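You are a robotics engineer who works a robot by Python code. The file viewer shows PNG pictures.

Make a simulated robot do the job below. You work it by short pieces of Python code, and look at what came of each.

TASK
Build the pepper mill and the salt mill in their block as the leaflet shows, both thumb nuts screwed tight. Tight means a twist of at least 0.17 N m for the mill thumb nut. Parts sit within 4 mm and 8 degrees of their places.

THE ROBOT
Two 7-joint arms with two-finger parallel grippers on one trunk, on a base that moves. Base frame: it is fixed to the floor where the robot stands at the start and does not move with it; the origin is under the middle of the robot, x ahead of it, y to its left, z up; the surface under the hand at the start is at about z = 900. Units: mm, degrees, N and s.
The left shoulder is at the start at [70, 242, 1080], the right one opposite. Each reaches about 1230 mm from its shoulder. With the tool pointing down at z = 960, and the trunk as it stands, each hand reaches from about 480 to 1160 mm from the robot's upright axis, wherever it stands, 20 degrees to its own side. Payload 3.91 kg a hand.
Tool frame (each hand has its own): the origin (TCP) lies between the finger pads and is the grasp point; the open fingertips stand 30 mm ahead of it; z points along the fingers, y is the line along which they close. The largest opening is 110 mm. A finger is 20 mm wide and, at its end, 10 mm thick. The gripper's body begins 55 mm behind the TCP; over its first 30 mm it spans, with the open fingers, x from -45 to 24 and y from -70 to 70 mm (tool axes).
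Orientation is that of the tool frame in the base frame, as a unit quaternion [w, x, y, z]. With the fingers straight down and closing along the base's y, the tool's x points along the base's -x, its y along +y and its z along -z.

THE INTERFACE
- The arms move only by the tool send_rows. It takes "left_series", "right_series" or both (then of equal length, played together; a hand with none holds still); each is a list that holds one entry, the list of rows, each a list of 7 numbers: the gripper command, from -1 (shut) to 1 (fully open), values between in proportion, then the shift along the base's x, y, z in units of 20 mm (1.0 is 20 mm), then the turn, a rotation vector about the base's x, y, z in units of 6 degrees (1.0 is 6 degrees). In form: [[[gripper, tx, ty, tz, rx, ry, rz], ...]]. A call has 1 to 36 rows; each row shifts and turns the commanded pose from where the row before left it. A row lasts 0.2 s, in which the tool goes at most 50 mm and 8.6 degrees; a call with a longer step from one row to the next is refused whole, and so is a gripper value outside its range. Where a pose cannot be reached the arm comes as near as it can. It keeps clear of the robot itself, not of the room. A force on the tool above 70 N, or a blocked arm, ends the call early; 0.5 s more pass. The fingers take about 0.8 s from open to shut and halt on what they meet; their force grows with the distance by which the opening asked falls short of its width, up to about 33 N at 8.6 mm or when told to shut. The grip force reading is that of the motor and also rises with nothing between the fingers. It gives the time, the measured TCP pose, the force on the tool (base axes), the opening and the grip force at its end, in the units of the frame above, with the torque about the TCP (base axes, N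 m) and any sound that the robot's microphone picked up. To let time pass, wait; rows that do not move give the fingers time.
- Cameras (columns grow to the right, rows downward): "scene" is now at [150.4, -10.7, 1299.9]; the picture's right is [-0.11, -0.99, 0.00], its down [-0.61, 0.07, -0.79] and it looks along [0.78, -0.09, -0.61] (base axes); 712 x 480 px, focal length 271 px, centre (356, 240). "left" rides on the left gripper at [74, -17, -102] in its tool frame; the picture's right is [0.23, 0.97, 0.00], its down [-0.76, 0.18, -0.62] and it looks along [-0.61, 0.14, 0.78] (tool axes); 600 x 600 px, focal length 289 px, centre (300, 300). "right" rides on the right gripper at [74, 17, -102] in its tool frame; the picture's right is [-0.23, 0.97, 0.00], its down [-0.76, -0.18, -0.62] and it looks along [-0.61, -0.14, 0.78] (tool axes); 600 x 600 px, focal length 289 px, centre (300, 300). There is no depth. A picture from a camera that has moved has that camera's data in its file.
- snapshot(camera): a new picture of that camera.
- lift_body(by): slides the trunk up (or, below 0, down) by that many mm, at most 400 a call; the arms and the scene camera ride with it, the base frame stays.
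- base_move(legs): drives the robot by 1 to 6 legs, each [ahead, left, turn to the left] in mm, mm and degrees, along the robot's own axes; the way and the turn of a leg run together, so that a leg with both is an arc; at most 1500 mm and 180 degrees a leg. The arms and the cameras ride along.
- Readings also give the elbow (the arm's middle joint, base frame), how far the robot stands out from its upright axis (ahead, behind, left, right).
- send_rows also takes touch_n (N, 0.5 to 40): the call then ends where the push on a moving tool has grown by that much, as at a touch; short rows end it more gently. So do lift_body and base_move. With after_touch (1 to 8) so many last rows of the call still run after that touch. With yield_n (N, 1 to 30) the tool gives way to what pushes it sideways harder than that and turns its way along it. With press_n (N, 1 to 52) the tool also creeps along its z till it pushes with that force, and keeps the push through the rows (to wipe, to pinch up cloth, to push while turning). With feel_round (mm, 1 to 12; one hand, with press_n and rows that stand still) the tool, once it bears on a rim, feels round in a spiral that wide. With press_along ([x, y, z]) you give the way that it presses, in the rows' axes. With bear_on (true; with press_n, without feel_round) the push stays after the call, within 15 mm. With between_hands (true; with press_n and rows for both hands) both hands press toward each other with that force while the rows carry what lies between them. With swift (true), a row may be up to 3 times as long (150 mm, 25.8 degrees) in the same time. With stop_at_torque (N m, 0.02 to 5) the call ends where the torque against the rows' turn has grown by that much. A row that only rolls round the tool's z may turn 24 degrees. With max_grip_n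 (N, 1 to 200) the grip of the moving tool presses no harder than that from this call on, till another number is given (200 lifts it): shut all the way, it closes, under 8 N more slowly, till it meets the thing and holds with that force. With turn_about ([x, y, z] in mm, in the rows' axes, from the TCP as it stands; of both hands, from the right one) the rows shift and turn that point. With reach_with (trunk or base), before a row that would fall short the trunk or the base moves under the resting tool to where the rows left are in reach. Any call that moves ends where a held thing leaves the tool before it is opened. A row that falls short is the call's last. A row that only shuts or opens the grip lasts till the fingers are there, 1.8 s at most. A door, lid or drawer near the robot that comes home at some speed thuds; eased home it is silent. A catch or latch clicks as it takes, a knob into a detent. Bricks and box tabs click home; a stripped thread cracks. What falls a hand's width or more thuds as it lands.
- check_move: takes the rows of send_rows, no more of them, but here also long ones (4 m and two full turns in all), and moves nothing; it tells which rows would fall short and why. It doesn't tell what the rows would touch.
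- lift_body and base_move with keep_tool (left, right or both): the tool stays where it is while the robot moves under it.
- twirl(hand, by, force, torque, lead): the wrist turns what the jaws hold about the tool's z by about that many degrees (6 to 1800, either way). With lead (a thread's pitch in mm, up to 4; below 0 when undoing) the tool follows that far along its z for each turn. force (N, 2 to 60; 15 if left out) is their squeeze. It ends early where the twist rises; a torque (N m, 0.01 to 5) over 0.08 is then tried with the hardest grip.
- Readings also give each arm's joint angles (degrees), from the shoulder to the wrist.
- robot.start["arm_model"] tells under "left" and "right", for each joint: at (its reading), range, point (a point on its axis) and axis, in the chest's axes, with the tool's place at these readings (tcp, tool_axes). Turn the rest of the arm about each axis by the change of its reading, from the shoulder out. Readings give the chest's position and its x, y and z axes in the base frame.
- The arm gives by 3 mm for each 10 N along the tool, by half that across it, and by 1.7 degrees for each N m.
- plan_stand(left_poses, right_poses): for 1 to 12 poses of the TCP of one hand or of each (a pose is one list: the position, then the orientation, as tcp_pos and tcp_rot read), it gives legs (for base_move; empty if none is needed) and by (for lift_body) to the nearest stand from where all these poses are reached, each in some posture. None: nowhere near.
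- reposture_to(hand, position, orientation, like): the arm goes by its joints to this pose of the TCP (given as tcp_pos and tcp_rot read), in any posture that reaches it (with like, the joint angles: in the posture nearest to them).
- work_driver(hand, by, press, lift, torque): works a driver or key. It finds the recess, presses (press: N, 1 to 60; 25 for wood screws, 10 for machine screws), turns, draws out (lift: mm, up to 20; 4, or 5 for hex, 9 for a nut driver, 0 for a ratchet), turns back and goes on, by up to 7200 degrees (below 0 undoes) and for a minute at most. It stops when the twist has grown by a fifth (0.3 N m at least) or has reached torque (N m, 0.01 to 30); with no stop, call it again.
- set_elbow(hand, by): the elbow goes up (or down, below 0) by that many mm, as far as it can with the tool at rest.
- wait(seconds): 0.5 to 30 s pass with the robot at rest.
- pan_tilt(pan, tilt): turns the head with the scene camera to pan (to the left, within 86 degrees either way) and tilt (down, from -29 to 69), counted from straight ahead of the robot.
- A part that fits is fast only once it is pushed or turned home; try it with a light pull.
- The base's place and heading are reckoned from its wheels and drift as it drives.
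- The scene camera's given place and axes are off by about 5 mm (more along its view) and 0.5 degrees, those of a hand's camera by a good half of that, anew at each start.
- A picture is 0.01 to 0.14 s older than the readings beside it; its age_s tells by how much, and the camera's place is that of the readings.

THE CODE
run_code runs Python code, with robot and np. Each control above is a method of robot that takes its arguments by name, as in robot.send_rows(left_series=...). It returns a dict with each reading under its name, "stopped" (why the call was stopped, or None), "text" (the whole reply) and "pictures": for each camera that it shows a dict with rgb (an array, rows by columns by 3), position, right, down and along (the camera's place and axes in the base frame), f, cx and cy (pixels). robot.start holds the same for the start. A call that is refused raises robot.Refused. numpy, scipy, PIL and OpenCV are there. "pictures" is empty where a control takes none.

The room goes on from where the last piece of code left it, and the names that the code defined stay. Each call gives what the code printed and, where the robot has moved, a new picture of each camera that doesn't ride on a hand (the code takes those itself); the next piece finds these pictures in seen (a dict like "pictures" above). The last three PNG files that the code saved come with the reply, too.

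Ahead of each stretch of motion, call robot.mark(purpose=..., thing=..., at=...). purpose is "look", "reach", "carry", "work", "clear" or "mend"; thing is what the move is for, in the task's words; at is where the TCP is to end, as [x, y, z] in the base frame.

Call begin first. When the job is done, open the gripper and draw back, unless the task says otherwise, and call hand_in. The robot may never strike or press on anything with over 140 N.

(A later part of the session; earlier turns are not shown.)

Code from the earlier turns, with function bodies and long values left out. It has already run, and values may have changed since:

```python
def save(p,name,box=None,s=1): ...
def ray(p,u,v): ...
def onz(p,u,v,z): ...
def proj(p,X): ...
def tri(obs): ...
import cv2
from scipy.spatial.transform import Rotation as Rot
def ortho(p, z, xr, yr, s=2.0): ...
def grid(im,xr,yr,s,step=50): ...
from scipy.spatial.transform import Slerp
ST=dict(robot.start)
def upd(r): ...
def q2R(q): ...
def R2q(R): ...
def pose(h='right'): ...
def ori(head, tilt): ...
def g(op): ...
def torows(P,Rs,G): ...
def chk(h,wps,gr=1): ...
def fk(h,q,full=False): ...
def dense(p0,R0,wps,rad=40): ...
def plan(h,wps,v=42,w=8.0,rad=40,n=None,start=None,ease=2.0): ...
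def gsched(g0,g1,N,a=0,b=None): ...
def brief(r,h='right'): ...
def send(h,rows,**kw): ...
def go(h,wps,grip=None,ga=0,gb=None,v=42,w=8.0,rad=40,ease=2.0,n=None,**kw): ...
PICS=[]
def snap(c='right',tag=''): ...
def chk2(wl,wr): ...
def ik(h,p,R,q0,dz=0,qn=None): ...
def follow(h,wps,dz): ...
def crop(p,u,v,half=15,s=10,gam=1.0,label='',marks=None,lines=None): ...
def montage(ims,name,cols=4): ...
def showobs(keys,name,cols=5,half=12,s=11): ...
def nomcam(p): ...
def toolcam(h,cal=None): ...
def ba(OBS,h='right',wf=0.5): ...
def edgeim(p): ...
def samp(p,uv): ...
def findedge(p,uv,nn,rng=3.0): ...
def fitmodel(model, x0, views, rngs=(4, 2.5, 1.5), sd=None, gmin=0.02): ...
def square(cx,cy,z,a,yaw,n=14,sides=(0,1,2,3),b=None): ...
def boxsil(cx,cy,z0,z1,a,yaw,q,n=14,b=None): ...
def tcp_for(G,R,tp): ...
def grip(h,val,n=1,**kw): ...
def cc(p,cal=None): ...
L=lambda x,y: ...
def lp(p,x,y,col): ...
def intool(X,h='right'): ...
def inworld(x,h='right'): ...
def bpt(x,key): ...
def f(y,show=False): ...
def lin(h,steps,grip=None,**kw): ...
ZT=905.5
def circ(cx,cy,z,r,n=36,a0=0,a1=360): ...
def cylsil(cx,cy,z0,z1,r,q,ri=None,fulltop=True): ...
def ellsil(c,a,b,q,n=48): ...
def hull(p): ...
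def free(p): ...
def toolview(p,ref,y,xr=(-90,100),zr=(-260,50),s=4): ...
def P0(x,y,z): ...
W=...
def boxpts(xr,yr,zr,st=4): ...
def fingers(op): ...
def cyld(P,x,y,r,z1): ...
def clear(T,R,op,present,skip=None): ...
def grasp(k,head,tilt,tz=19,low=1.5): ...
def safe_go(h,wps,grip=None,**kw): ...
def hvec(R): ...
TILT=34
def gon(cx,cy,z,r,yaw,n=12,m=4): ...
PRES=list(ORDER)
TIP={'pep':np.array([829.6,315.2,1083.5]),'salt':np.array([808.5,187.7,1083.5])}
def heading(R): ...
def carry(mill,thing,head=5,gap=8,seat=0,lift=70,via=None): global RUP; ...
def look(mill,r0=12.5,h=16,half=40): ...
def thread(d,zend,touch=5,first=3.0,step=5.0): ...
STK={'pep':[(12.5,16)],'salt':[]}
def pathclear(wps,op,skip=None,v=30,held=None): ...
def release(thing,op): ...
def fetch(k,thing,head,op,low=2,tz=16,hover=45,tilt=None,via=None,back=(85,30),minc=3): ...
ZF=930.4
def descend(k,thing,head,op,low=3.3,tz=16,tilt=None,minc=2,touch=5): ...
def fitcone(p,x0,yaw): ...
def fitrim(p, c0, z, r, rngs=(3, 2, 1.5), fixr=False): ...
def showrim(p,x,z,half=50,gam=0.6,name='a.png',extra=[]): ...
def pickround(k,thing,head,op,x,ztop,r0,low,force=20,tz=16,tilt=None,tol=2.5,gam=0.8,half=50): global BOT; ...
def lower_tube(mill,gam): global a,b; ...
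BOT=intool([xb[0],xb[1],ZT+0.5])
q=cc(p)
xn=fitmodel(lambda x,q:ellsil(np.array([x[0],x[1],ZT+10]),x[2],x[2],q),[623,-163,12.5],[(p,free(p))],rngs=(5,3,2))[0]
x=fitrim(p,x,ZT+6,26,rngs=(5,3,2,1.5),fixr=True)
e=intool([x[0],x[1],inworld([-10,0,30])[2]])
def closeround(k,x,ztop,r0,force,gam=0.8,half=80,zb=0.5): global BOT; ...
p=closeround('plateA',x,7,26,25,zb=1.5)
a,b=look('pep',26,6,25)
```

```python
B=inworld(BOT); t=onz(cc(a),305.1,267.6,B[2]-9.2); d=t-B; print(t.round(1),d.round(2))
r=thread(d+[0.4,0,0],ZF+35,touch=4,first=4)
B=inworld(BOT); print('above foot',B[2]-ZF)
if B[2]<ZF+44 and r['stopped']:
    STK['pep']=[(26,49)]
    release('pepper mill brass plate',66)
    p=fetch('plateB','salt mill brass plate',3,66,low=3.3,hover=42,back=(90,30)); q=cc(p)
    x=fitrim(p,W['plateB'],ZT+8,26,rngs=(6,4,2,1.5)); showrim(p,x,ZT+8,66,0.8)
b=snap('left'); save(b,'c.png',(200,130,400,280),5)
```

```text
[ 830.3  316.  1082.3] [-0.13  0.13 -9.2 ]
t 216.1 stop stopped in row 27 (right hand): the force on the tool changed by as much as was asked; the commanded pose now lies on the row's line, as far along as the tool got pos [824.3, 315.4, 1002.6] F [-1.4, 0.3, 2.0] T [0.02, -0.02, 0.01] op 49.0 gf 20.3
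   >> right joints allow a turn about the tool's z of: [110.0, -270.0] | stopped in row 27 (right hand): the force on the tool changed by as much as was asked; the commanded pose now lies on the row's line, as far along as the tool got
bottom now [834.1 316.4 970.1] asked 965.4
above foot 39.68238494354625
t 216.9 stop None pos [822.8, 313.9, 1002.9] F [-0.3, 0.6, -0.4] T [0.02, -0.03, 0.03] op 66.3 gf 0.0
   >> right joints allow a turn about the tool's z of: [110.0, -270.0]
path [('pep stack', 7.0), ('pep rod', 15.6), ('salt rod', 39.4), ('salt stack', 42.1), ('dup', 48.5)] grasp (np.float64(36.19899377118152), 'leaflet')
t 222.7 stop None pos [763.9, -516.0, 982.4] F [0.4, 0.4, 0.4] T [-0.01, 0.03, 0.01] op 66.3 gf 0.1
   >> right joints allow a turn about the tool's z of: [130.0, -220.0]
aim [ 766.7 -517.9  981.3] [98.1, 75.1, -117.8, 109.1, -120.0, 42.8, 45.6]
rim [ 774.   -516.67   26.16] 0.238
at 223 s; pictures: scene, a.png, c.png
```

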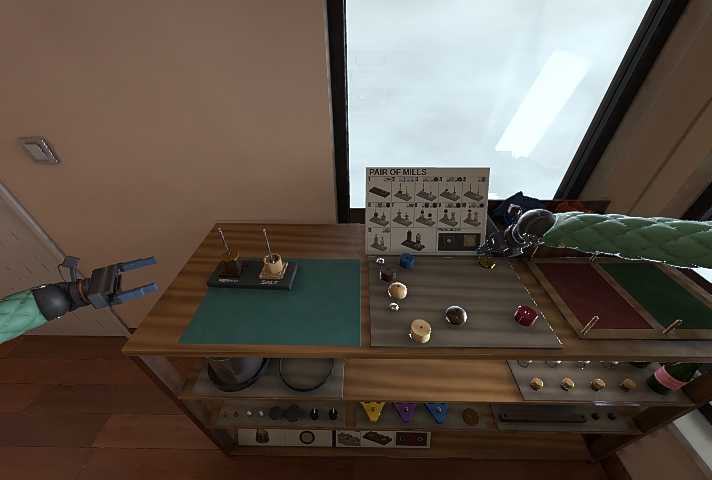

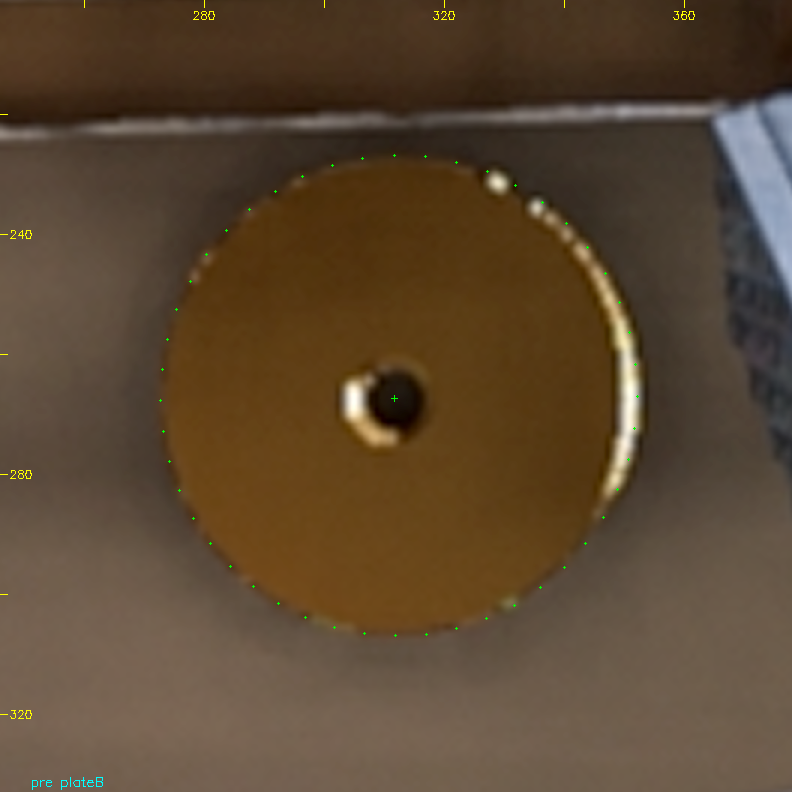

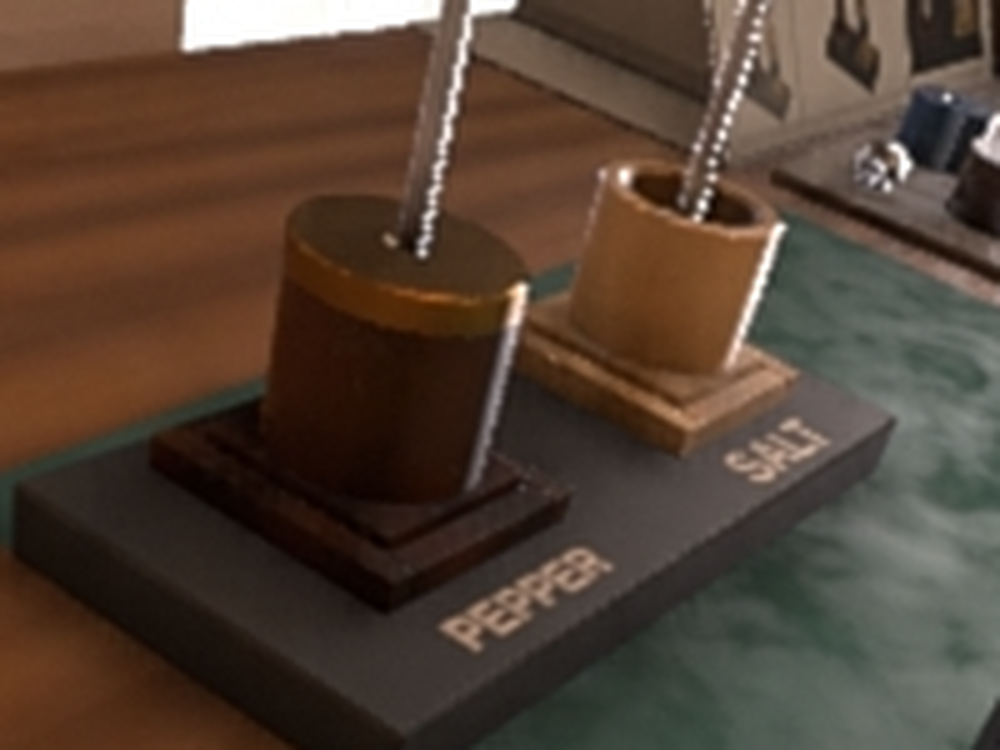

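```python
def flow(p1,p2):
    g1=cv2.cvtColor(p1['rgb'],cv2.COLOR_RGB2GRAY); g2=cv2.cvtColor(p2['rgb'],cv2.COLOR_RGB2GRAY)
    m=((hull(p1)==0)&(hull(p2)==0)).astype(np.uint8); m[200:330,230:380]=0; m=cv2.erode(m,np.ones((21,21),np.uint8))
    f=cv2.goodFeaturesToTrack(g1,60,0.03,12,mask=m); f2,st,err=cv2.calcOpticalFlowPyrLK(g1,g2,f,None,winSize=(17,17))
    f=f[st[:,0]==1,0]+0.5; f2=f2[st[:,0]==1,0]+0.5
    X=np.array([onz(cc(p1),u,v,915) for u,v in f]); pred=proj(cc(p2),X)
    return np.median(f2-f,0).round(2),np.median(pred-f,0).round(2),(p2['tcp']-p1['tcp']).round(1)
T={p['tag']:p for p in PICS if p['cam']=='right'}
for k in('bcone','wcone','bring','wring','sprA','sprB','dtube','ltube','plateA'):
    print(k,*flow(T['at '+k],T[k+' held']))
```

```text
bcone [1.19 1.75] [0.07 3.46] [ 1.2  0.3 -0.1]
wcone [1.66 0.85] [3.19 0.69] [0.3 1.2 0.5]
bring [1.   2.34] [0.53 1.9 ] [ 0.7 -0.4 -0.6]
wring [-0.77 -1.47] [-0.6  -2.27] [-0.7 -1.1 -0.2]
sprA [-1.95  1.53] [-6.19  5.15] [ 1.2 -2.1  1.4]
sprB [ 1.27 -0.3 ] [ 1.79 -0.74] [-1.   0.1  1.2]
dtube [ 0.54 -0.6 ] [ 3.94 -2.57] [-1.4  1.8 -0.6]
ltube [-0.43 -0.83] [-2.3  -0.84] [-0.1 -1.8  0.3]
plateA [ 0.52 -0.64] [ 0.29 -0.63] [-0.1  0.  -0.1]
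at 223 s; pictures: none, as the robot has not moved
```

```python
W['plateB'][:2]=x[:2]
r=descend('plateB','salt mill brass plate',3,64,low=2.0,touch=3)
p=snap('right','at plateB'); x=fitrim(p,x,ZT+8,26,rngs=(5,3,2,1.5),fixr=True)
lowz=inworld([-10,0,30])[2]; e=intool([x[0],x[1],lowz]); print('axis at low corner, in tool',e.round(1),'low',lowz)
showrim(p,x,ZT+8,80,0.8)
assert lowz<910.3 and -11.5<e[0]<-6.5 and abs(e[1])<3.5
p=closeround('plateB',x,8,26,25,zb=0.5)
assert 48.5<ST['right_opening']<53
carry('salt','salt mill brass plate',head=5,gap=8,lift=90)
a,b=look('salt',26,8,25)
```

```text
clear (np.float64(37.30139249001932), 'leaflet')
t 225.7 stop stopped in row 7 (right hand): the force on the tool changed by as much as was asked; the commanded pose now lies on the row's line, as far along as the tool got pos [766.7, -516.2, 939.1] F [-0.1, 0.2, 1.1] T [0.05, -0.01, 0.02] op 64.8 gf 0.1
   >> right joints allow a turn about the tool's z of: [130.0, -230.0] | stopped in row 7 (right hand): the force on the tool changed by as much as was asked; the commanded pose now lies on the row's line, as far along as the tool got
aim [ 765.1 -517.1  938. ]
rim [ 775.3  -516.17   26.16] 0.168
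axis at low corner, in tool [-9.8  0.4 30.1] low 908.5955618315514
t 226.8 stop None pos [766.5, -516.3, 939.1] F [0.0, 0.2, 0.7] T [0.0, -0.03, -0.01] op 50.8 gf 23.2
   >> right joints allow a turn about the tool's z of: [130.0, -230.0]
rim [ 775.27 -515.47   26.14] 0.234
bottom in tool [-11.3  -0.5  32.3] low [ 775.  -516.   908.6]
t 232.2 stop None pos [799.3, 185.0, 1121.8] F [-0.1, -0.4, -0.2] T [-0.02, -0.01, -0.04] op 50.8 gf 22.2
   >> right joints allow a turn about the tool's z of: [120.0, -270.0]
aim [ 798.7  184.9 1124.6] bottom-tip [0.6 0.3 5.2] lean [-0.02 -0.13] [99.5, 11.8, -102.0, 98.4, -117.4, 74.9, 88.1]
at 232 s; pictures: scene, c.png, a.png
```

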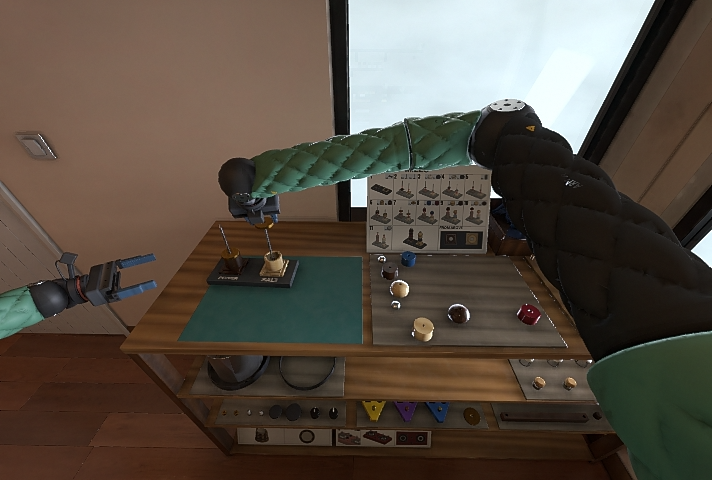

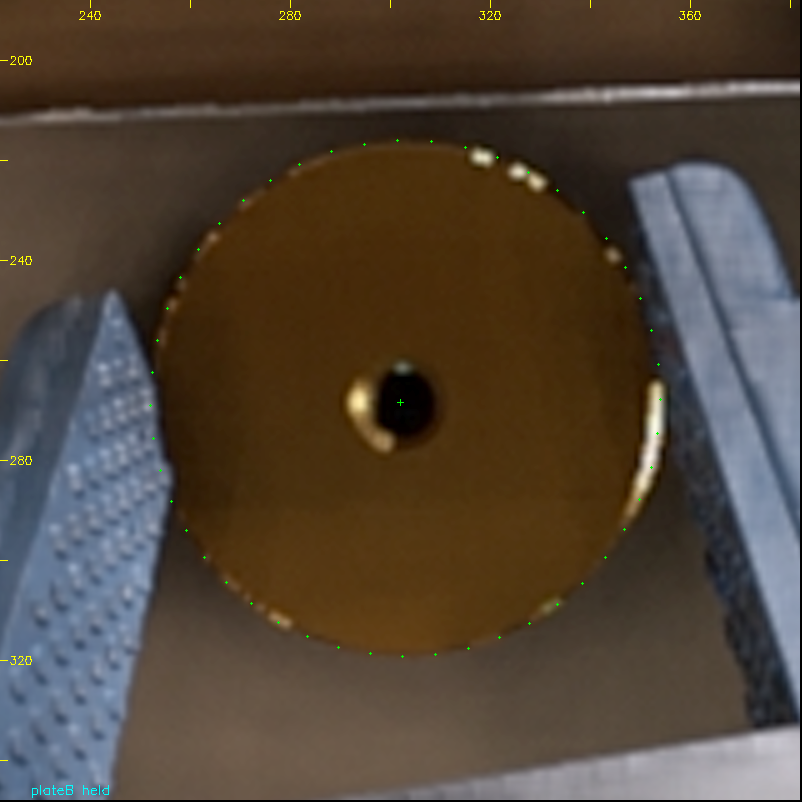

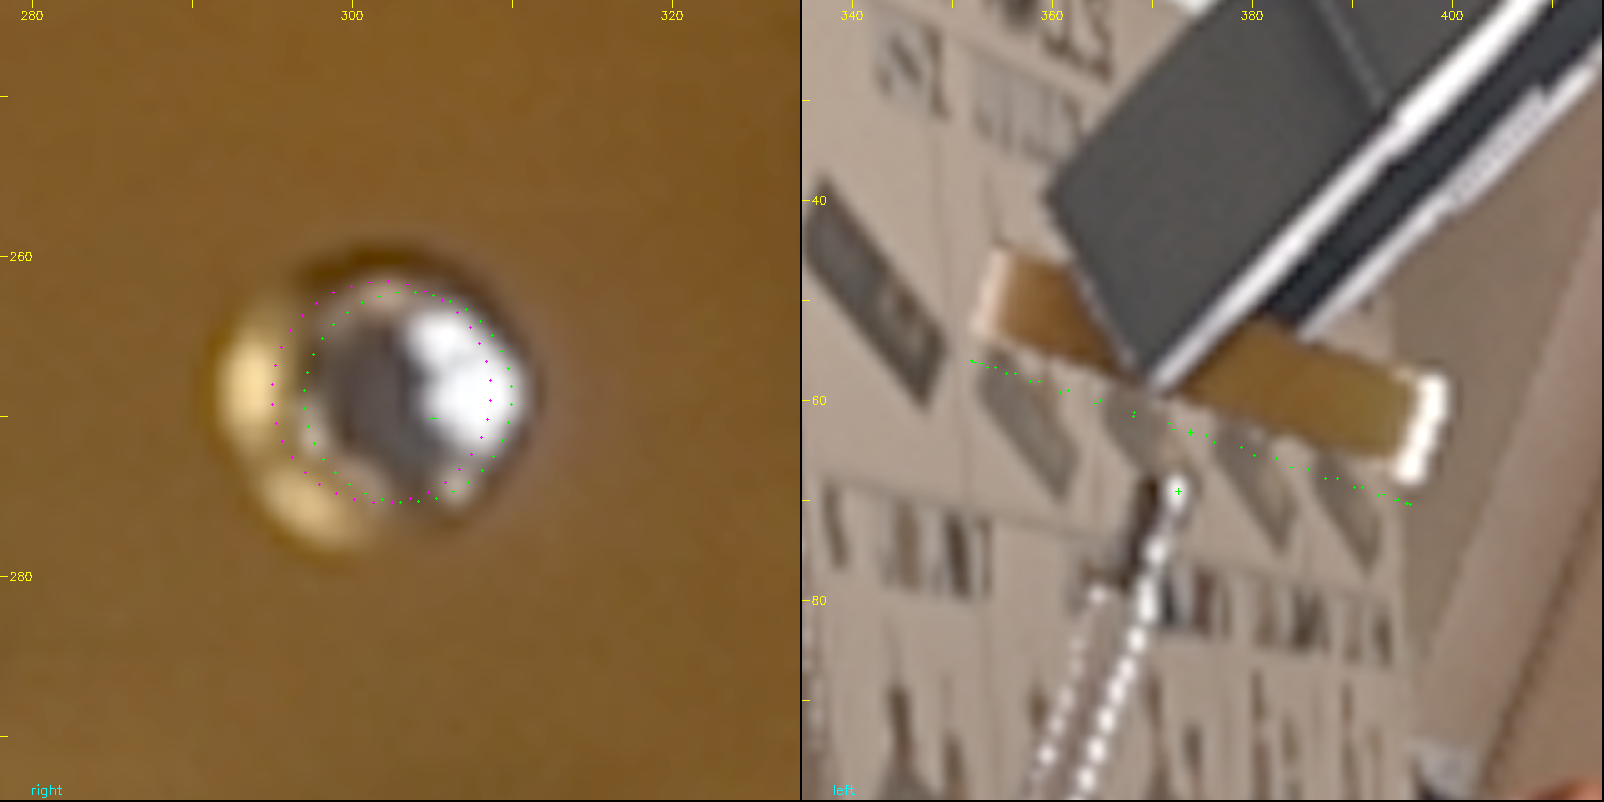

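```python
B=inworld(BOT); t=onz(cc(a),302.7,268.7,B[2]-6); d=t-B; print(t.round(1),d.round(2))
r=thread(d,ZF+35,touch=4,first=2.5)
B=inworld(BOT); print('above foot',B[2]-ZF)
if B[2]<ZF+44 and r['stopped']:
    STK['salt']=[(26,49)]
    release('salt mill brass plate',66)
    W['red'][:2]=[548,-509.5]
    p=fetch('red','pepper mill red band',8,62,low=9,hover=42,back=(90,25),via=[(640,-330,1020)]); q=cc(p)
    x=fitrim(p,W['red'],ZT+30,22.5,rngs=(6,4,2,1.5)); showrim(p,x,ZT+30,66,0.8)
b=snap('left'); save(b,'c.png',(200,100,400,280),5)
```

```text
[ 808.4  187.3 1082.7] [ 0.3   1.06 -6.  ]
t 238.4 stop stopped in row 27 (right hand): the force on the tool changed by as much as was asked; the commanded pose now lies on the row's line, as far along as the tool got pos [798.0, 184.2, 1002.2] F [0.4, 1.5, -0.8] T [0.04, 0.02, 0.02] op 50.8 gf 22.5
   >> right joints allow a turn about the tool's z of: [120.0, -280.0] | stopped in row 27 (right hand): the force on the tool changed by as much as was asked; the commanded pose now lies on the row's line, as far along as the tool got
bottom now [806.7 185.5 969.1] asked 965.4
above foot 38.708266552651025
t 239.3 stop None pos [798.9, 184.1, 1002.6] F [0.0, 0.2, -0.1] T [-0.03, 0.03, 0.02] op 66.4 gf 0.1
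   >> right joints allow a turn about the tool's z of: [120.0, -280.0]
path [('salt stack', 6.1), ('salt rod', 16.5), ('dhead', 47.6), ('lhead', 51.3), ('pin1', 59.1)] grasp (np.float64(37.20010825589118), 'pin1')
t 244.7 stop None pos [540.4, -510.3, 987.6] F [-0.2, -0.2, -0.1] T [0.05, 0.01, -0.01] op 61.8 gf 0.0
   >> right joints allow a turn about the tool's z of: [140.0, -210.0]
aim [ 539.1 -510.7  987. ] [103.2, 100.0, -121.9, 133.6, -125.3, 48.7, 37.3]
rim [ 549.51 -508.91   22.22] 0.155
at 245 s; pictures: scene, a.png, c.png
```

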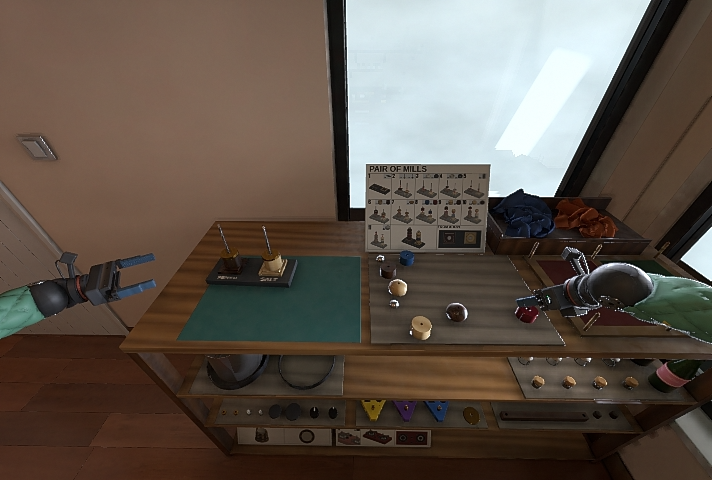

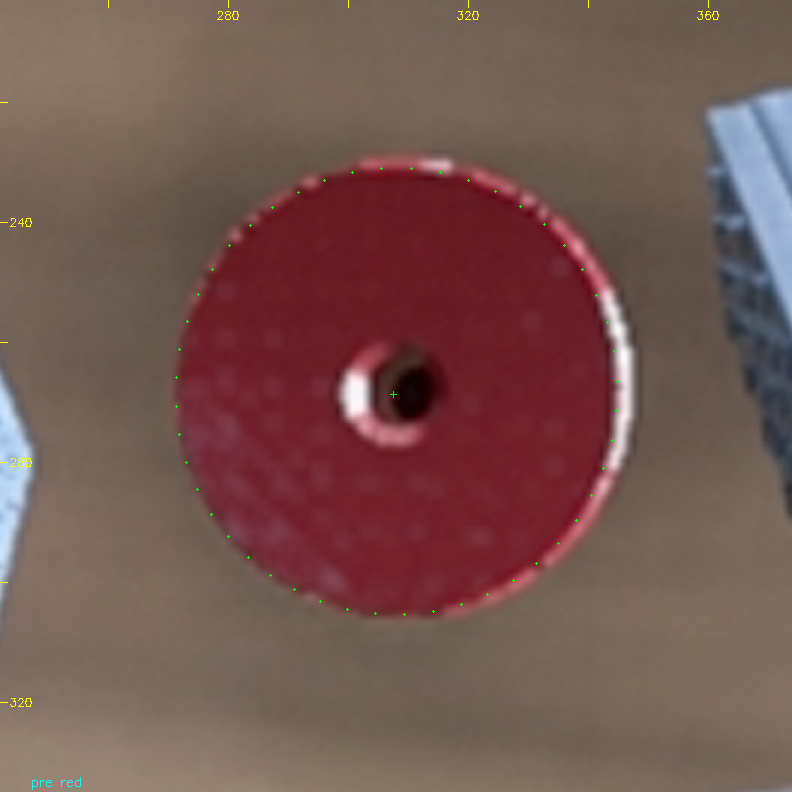

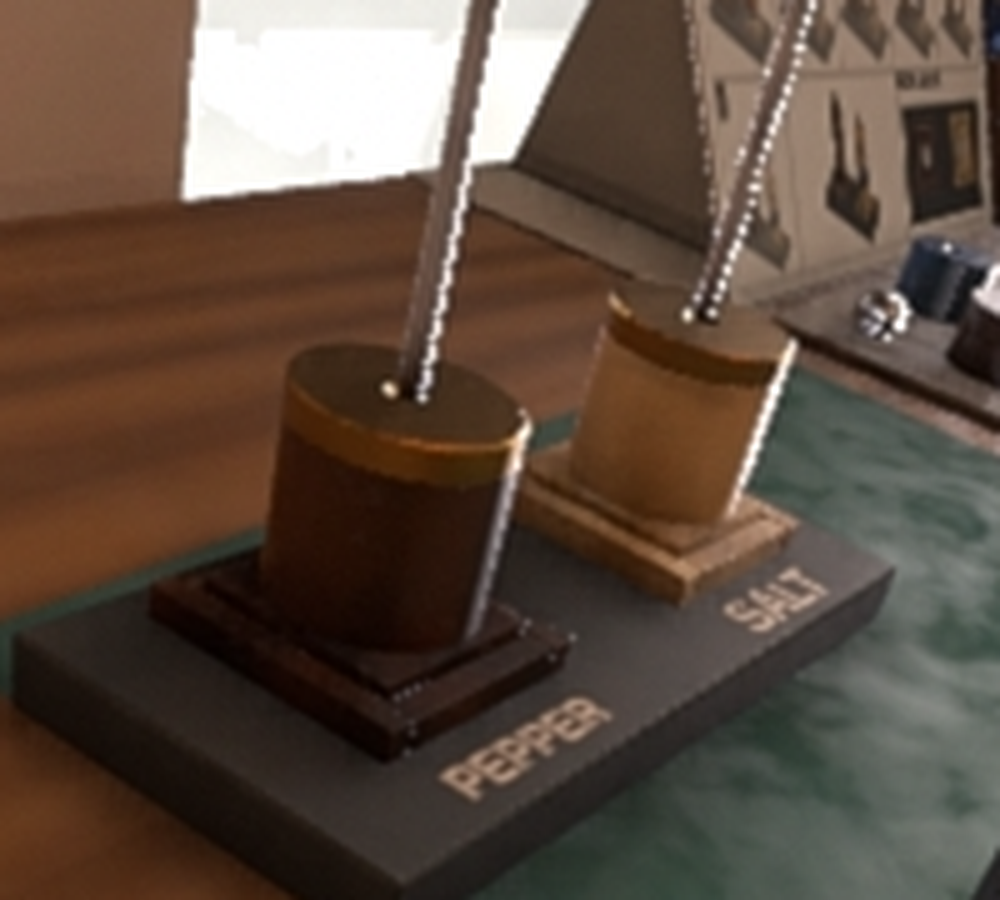

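```python
c0=onz(q,308.2,268.0,ZT+30); x=np.array([c0[0],c0[1],23])
p=pickround('red','pepper mill red band',8,60,x,30,22.9,9,gam=0.8,half=66)
assert 43<ST['right_opening']<47.5
carry('pep','pepper mill red band',head=5,gap=8,lift=80,via=[(640,-330,1080)])
a,b=look('pep',22.8,30,20)
save(a,'b.png',(200,180,600,340),3)
```

```text
clear (np.float64(37.698627640316516), 'pin1')
t 247.1 stop None pos [539.1, -509.0, 943.9] F [-0.9, 0.3, 0.1] T [-0.01, 0.02, 0.04] op 60.3 gf 0.0
   >> right joints allow a turn about the tool's z of: [130.0, -210.0]
aim [ 541.  -510.6  945. ]
rim [ 548.65 -508.15   22.32] 0.178
in tool [ 1.1  0.5 15.5] low [ 547.5 -507.8  913.4]
t 248.3 stop None pos [539.7, -509.6, 946.0] F [0.8, 0.0, 1.1] T [0.02, -0.02, -0.02] op 44.9 gf 18.6
   >> right joints allow a turn about the tool's z of: [130.0, -210.0]
rim [ 549.07 -507.62   22.5 ] 0.314
bottom in tool [-14.2  -0.6  38.6]
t 254.5 stop None pos [820.2, 311.5, 1130.3] F [-1.3, 0.6, -0.1] T [-0.01, 0.01, -0.03] op 44.9 gf 18.9
   >> right joints allow a turn about the tool's z of: [120.0, -260.0]
aim [ 820.8  313.1 1131.5] bottom-tip [-0.4 -1.9  6.8] lean [-0.34  0.4 ] [97.6, -1.5, -99.4, 82.7, -116.0, 76.1, 84.8]
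at 254 s; pictures: scene, c.png, a.png, b.png
```

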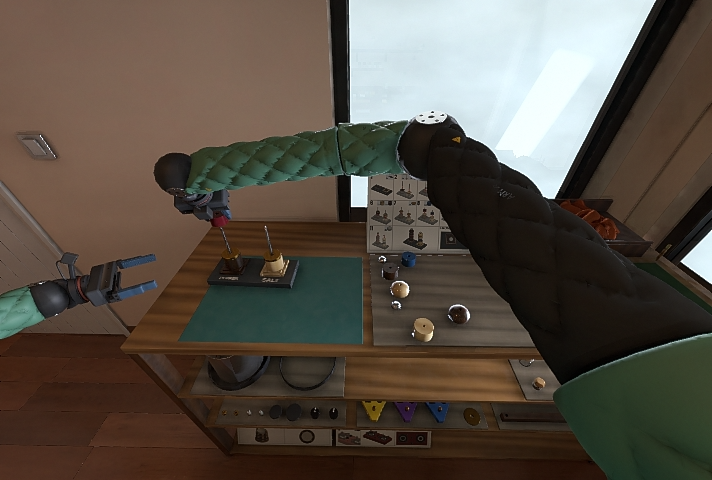

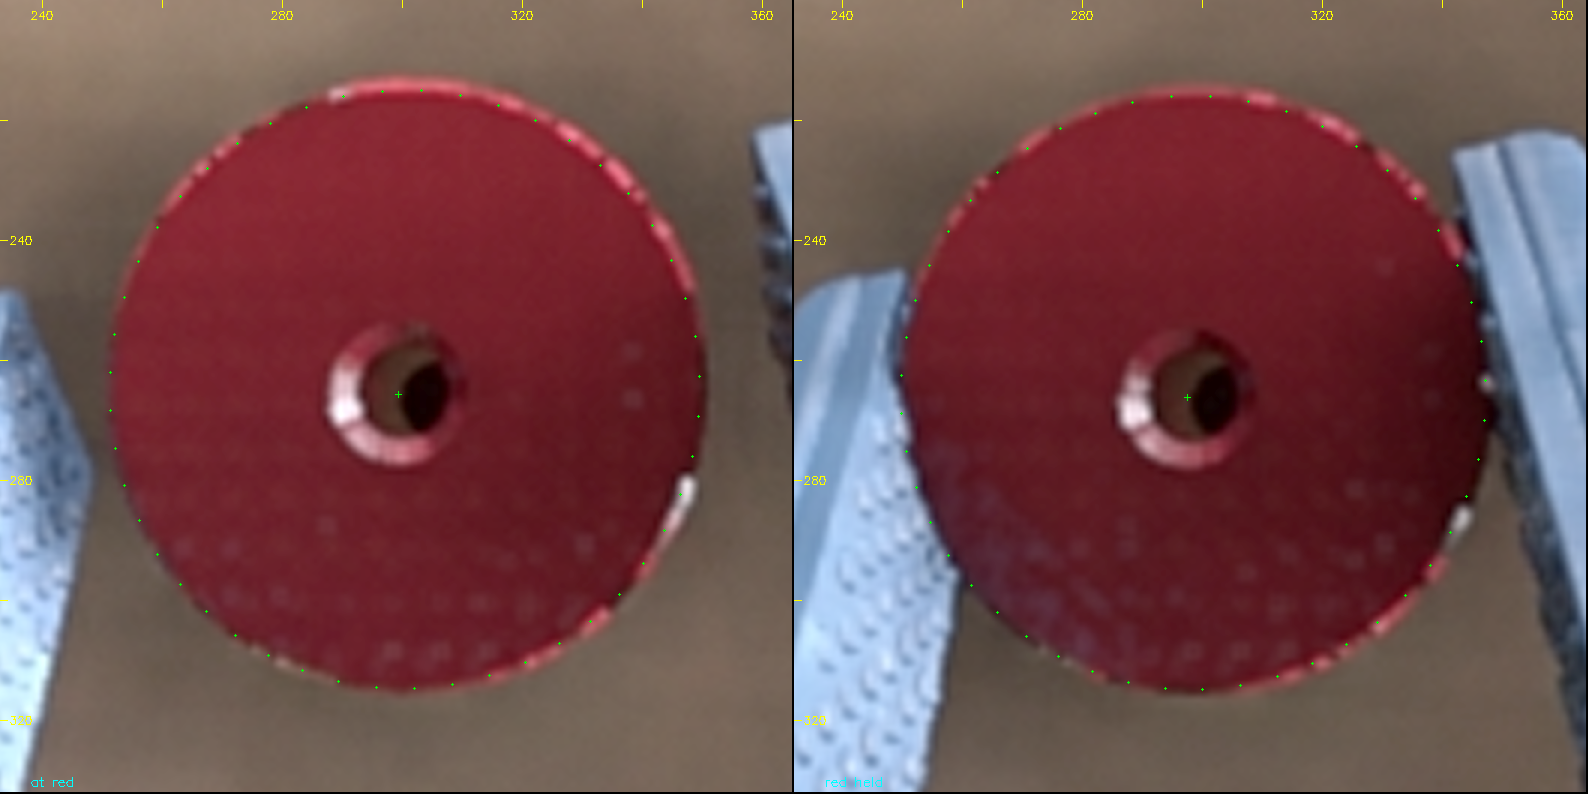

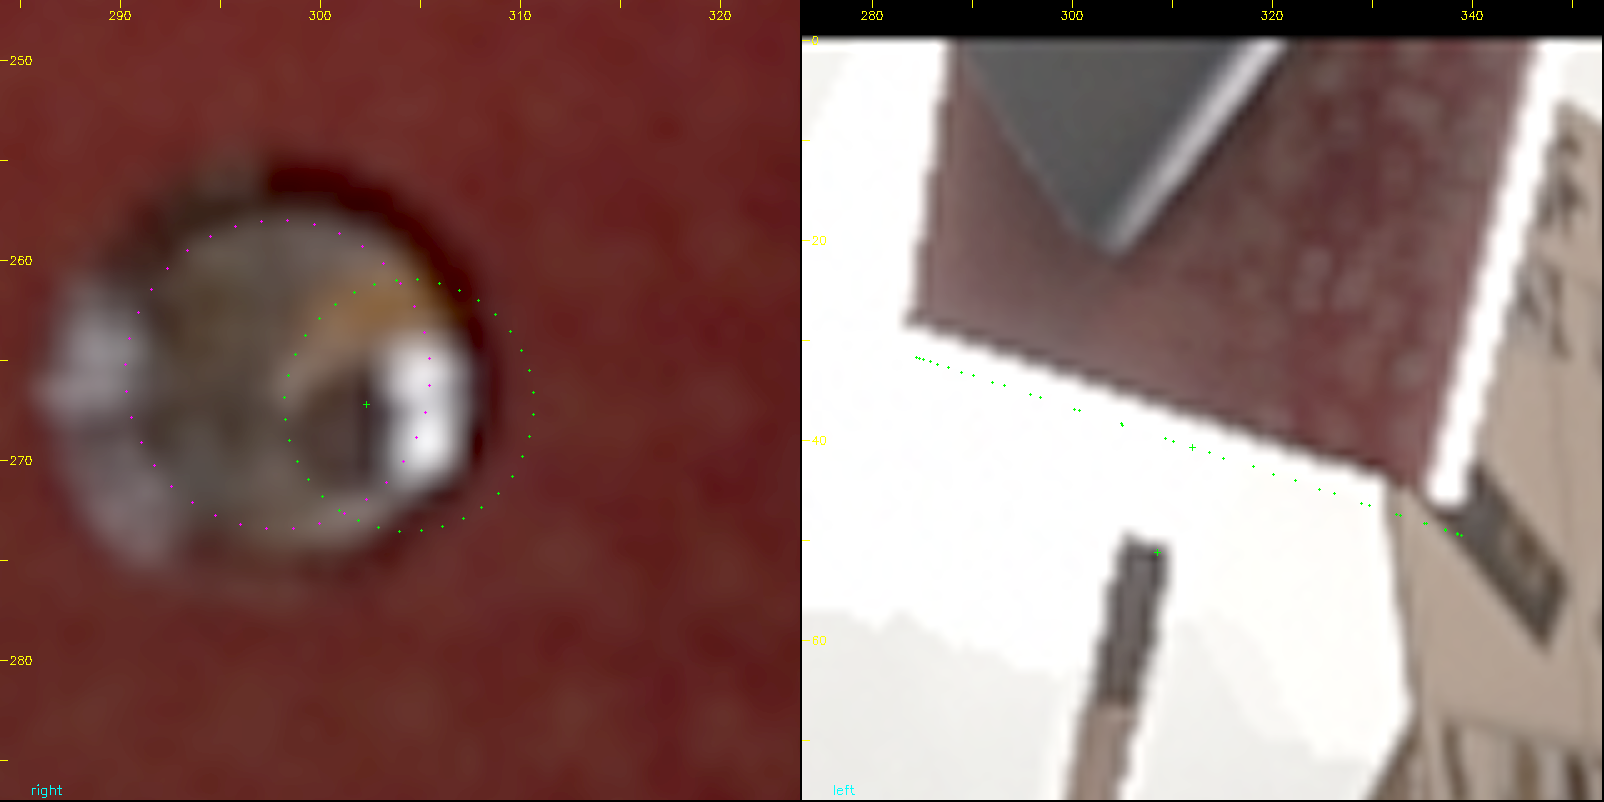

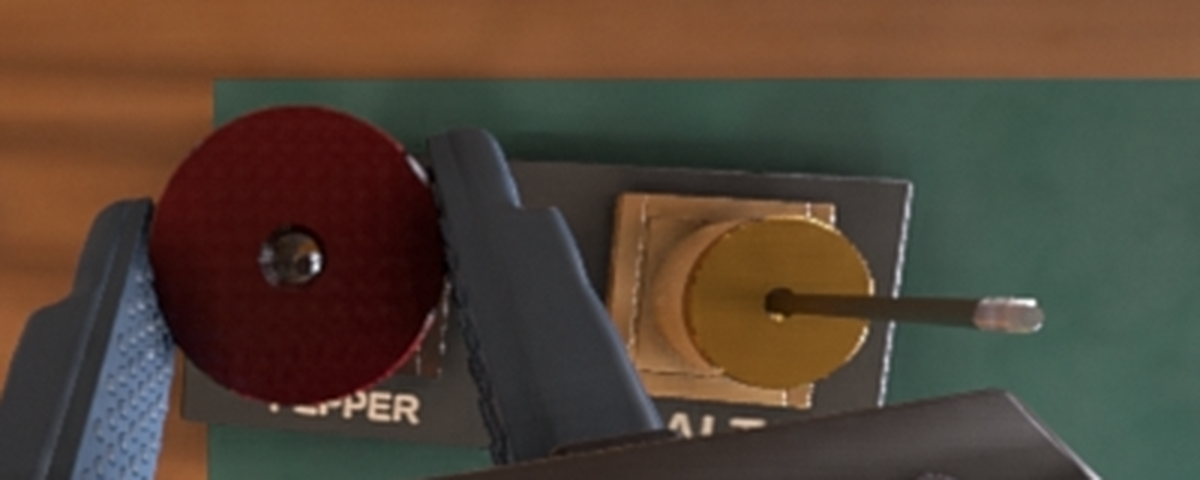

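```python
B=inworld(BOT); B=onz(cc(a),304.6,266.8,B[2]); BOT=intool(B); t=onz(cc(a),301.4,268.4,B[2]-7.7); d=t-B; print(t.round(1),d.round(2))
r=thread(d+[0.4,0,0],ZF+42,touch=4,first=3.5)
B=inworld(BOT); print('above foot',B[2]-ZF)
print([(hd,)+tuple(np.round(c_[0]) if i==0 else c_[1] for i in(0,1)) for hd in range(-30,61,10) for c_ in [clear(*grasp('blue',hd,TILT,16,9),60,PRES,'blue')]])
if B[2]<ZF+52 and r['stopped']:
    STK['pep']=[(26,49),(23,79)]
    release('pepper mill red band',62)
    p=fetch('blue','salt mill blue band',15,62,low=9,hover=42,back=(90,20)); q=cc(p)
    x=fitrim(p,W['blue'],ZT+30,22.9,rngs=(6,4,2,1.5)); showrim(p,x,ZT+30,66,0.8)
b=snap('left'); save(b,'c.png',(200,100,400,280),5)
```

```text
[ 829.7  315.3 1082.6] [-0.45  2.72 -7.7 ]
t 260.1 stop stopped in row 25 (right hand): the force on the tool changed by as much as was asked; the commanded pose now lies on the row's line, as far along as the tool got pos [820.8, 316.1, 1018.6] F [0.1, -1.0, 0.7] T [0.03, 0.0, 0.0] op 44.9 gf 19.2
   >> right joints allow a turn about the tool's z of: [110.0, -260.0] | stopped in row 25 (right hand): the force on the tool changed by as much as was asked; the commanded pose now lies on the row's line, as far along as the tool got
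bottom now [830.7 317.3 978.6] asked 972.4
above foot 48.22484217321494
[(-30, np.float64(26.0), 'nutB'), (-20, np.float64(26.0), 'nutB'), (-10, np.float64(21.0), 'dup'), (0, np.float64(17.0), 'dup'), (10, np.float64(15.0), 'dup'), (20, np.float64(15.0), 'dup'), (30, np.float64(17.0), 'dup'), (40, np.float64(19.0), 'dup'), (50, np.float64(20.0), 'dup'), (60, np.float64(19.0), 'dup')]
t 260.9 stop None pos [820.8, 316.4, 1018.8] F [-0.2, -1.1, 0.6] T [0.03, -0.02, -0.02] op 61.5 gf 0.0
   >> right joints allow a turn about the tool's z of: [110.0, -260.0]
path [('pep stack', 5.4), ('pep rod', 17.0), ('salt stack', 32.1), ('dup', 32.8), ('salt rod', 33.0)] grasp (np.float64(13.795125323190186), 'dup')
t 265.0 stop None pos [794.3, -250.5, 986.2] F [0.7, -0.1, 0.7] T [0.03, 0.02, 0.0] op 61.5 gf 0.1
   >> right joints allow a turn about the tool's z of: [120.0, -250.0]
aim [ 794.6 -250.1  987. ] [98.0, 54.3, -116.5, 113.9, -125.8, 48.2, 61.4]
rim [ 801.6  -247.06   22.32] 0.14
at 265 s; pictures: scene, a.png, c.png
```

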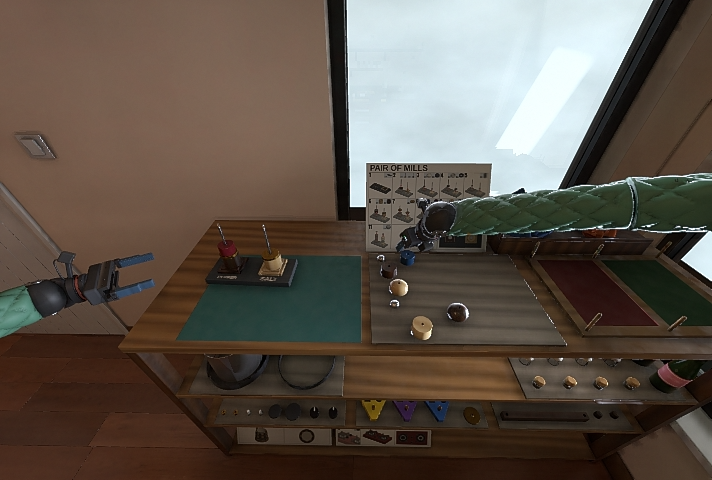

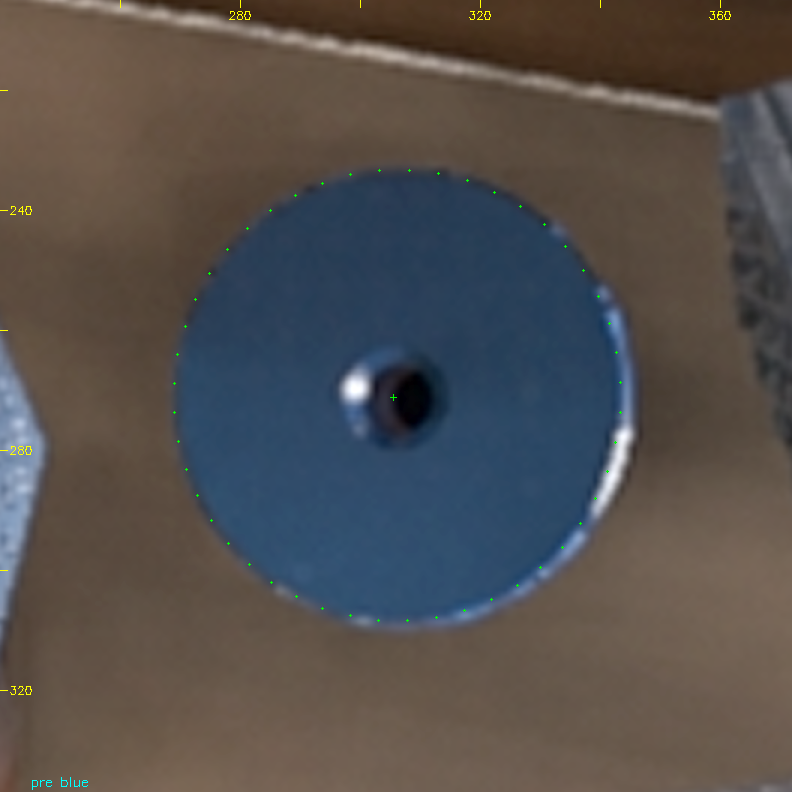

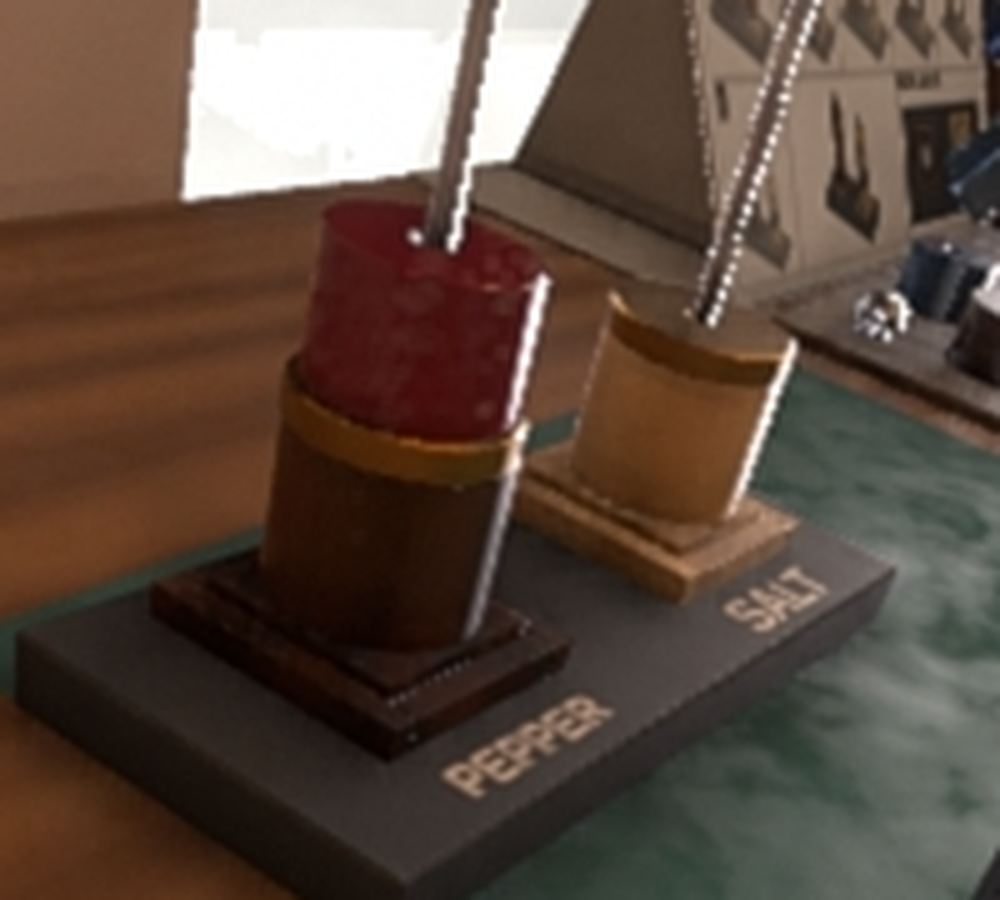

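```python
def carry(mill,thing,head=5,gap=8,seat=0,lift=70,via=None,off=(0,0)):
    global RUP
    p0,R0=pose(); RUP=R0.inv().apply([0,0,1.])
    R_=Rot.from_euler('z',head-heading(R0),degrees=True)*R0
    T_=tcp_for(TIP[mill]+[off[0],off[1],gap],R_,BOT)
    robot.mark(purpose='carry',thing=thing,at=tcp_for([*TIP[mill][:2],ZF+seat],R_,BOT).round(1).tolist())
    wps=[(p0+[0,0,lift],R0,40)]+[(v,Slerp([0,1],Rot.concatenate([R0,R_]))(0.4),150) for v in(via or [])]+[(T_+[-25,-45,20],R_,40),(T_,R_)]
    held=R0.inv().apply(circ(0,0,0,26)[0])+BOT
    c1=pathclear(wps,ST['right_opening'],held=held); print('path',c1)
    r=safe_go('right',wps,v=45,ease=3)
    print('aim',T_.round(1),'bottom-tip',(inworld(BOT)-TIP[mill]).round(1),'lean',np.degrees(pose()[1].apply(RUP)[:2]).round(2),ST['right_joint angles'])
p=pickround('blue','salt mill blue band',15,60,x,30,22.6,9,gam=0.8,half=66)
assert 43<ST['right_opening']<47.5
carry('salt','salt mill blue band',head=5,gap=8,seat=48,lift=90,off=(0,-1))
a,b=look('salt',22.8,30,20)
```

```text
clear (np.float64(13.274082281482327), 'dup')
t 267.4 stop None pos [793.6, -249.2, 943.6] F [0.2, -0.7, -0.1] T [0.01, 0.0, 0.03] op 60.7 gf 0.0
   >> right joints allow a turn about the tool's z of: [120.0, -250.0]
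aim [ 793.  -249.4  945. ]
rim [ 801.94 -247.01   22.43] 0.264
in tool [ 0.5 -0.  14.7] low [ 801.7 -247.1  913.1]
t 268.4 stop None pos [793.7, -249.8, 944.5] F [0.4, 0.1, -0.3] T [0.02, 0.01, 0.02] op 43.6 gf 18.8
   >> right joints allow a turn about the tool's z of: [120.0, -250.0]
rim [ 802.07 -247.12   22.59] 0.23
bottom in tool [-13.9  -0.6  36.9]
path [('salt rod', 16.5), ('dup', 21.8), ('leaflet', 30.8), ('nutB', 36.4), ('lhead', 48.1)]
t 272.0 stop None pos [798.0, 185.8, 1130.1] F [1.0, 0.3, -1.0] T [0.04, -0.01, 0.07] op 43.4 gf 18.2
   >> right joints allow a turn about the tool's z of: [120.0, -270.0]
aim [ 798.7  183.8 1130. ] bottom-tip [-0.5  1.2  8.2] lean [-0.33 -0.38] [102.4, 11.1, -104.6, 98.2, -114.9, 72.7, 89.2]
at 272 s; pictures: scene, c.png, a.png
```

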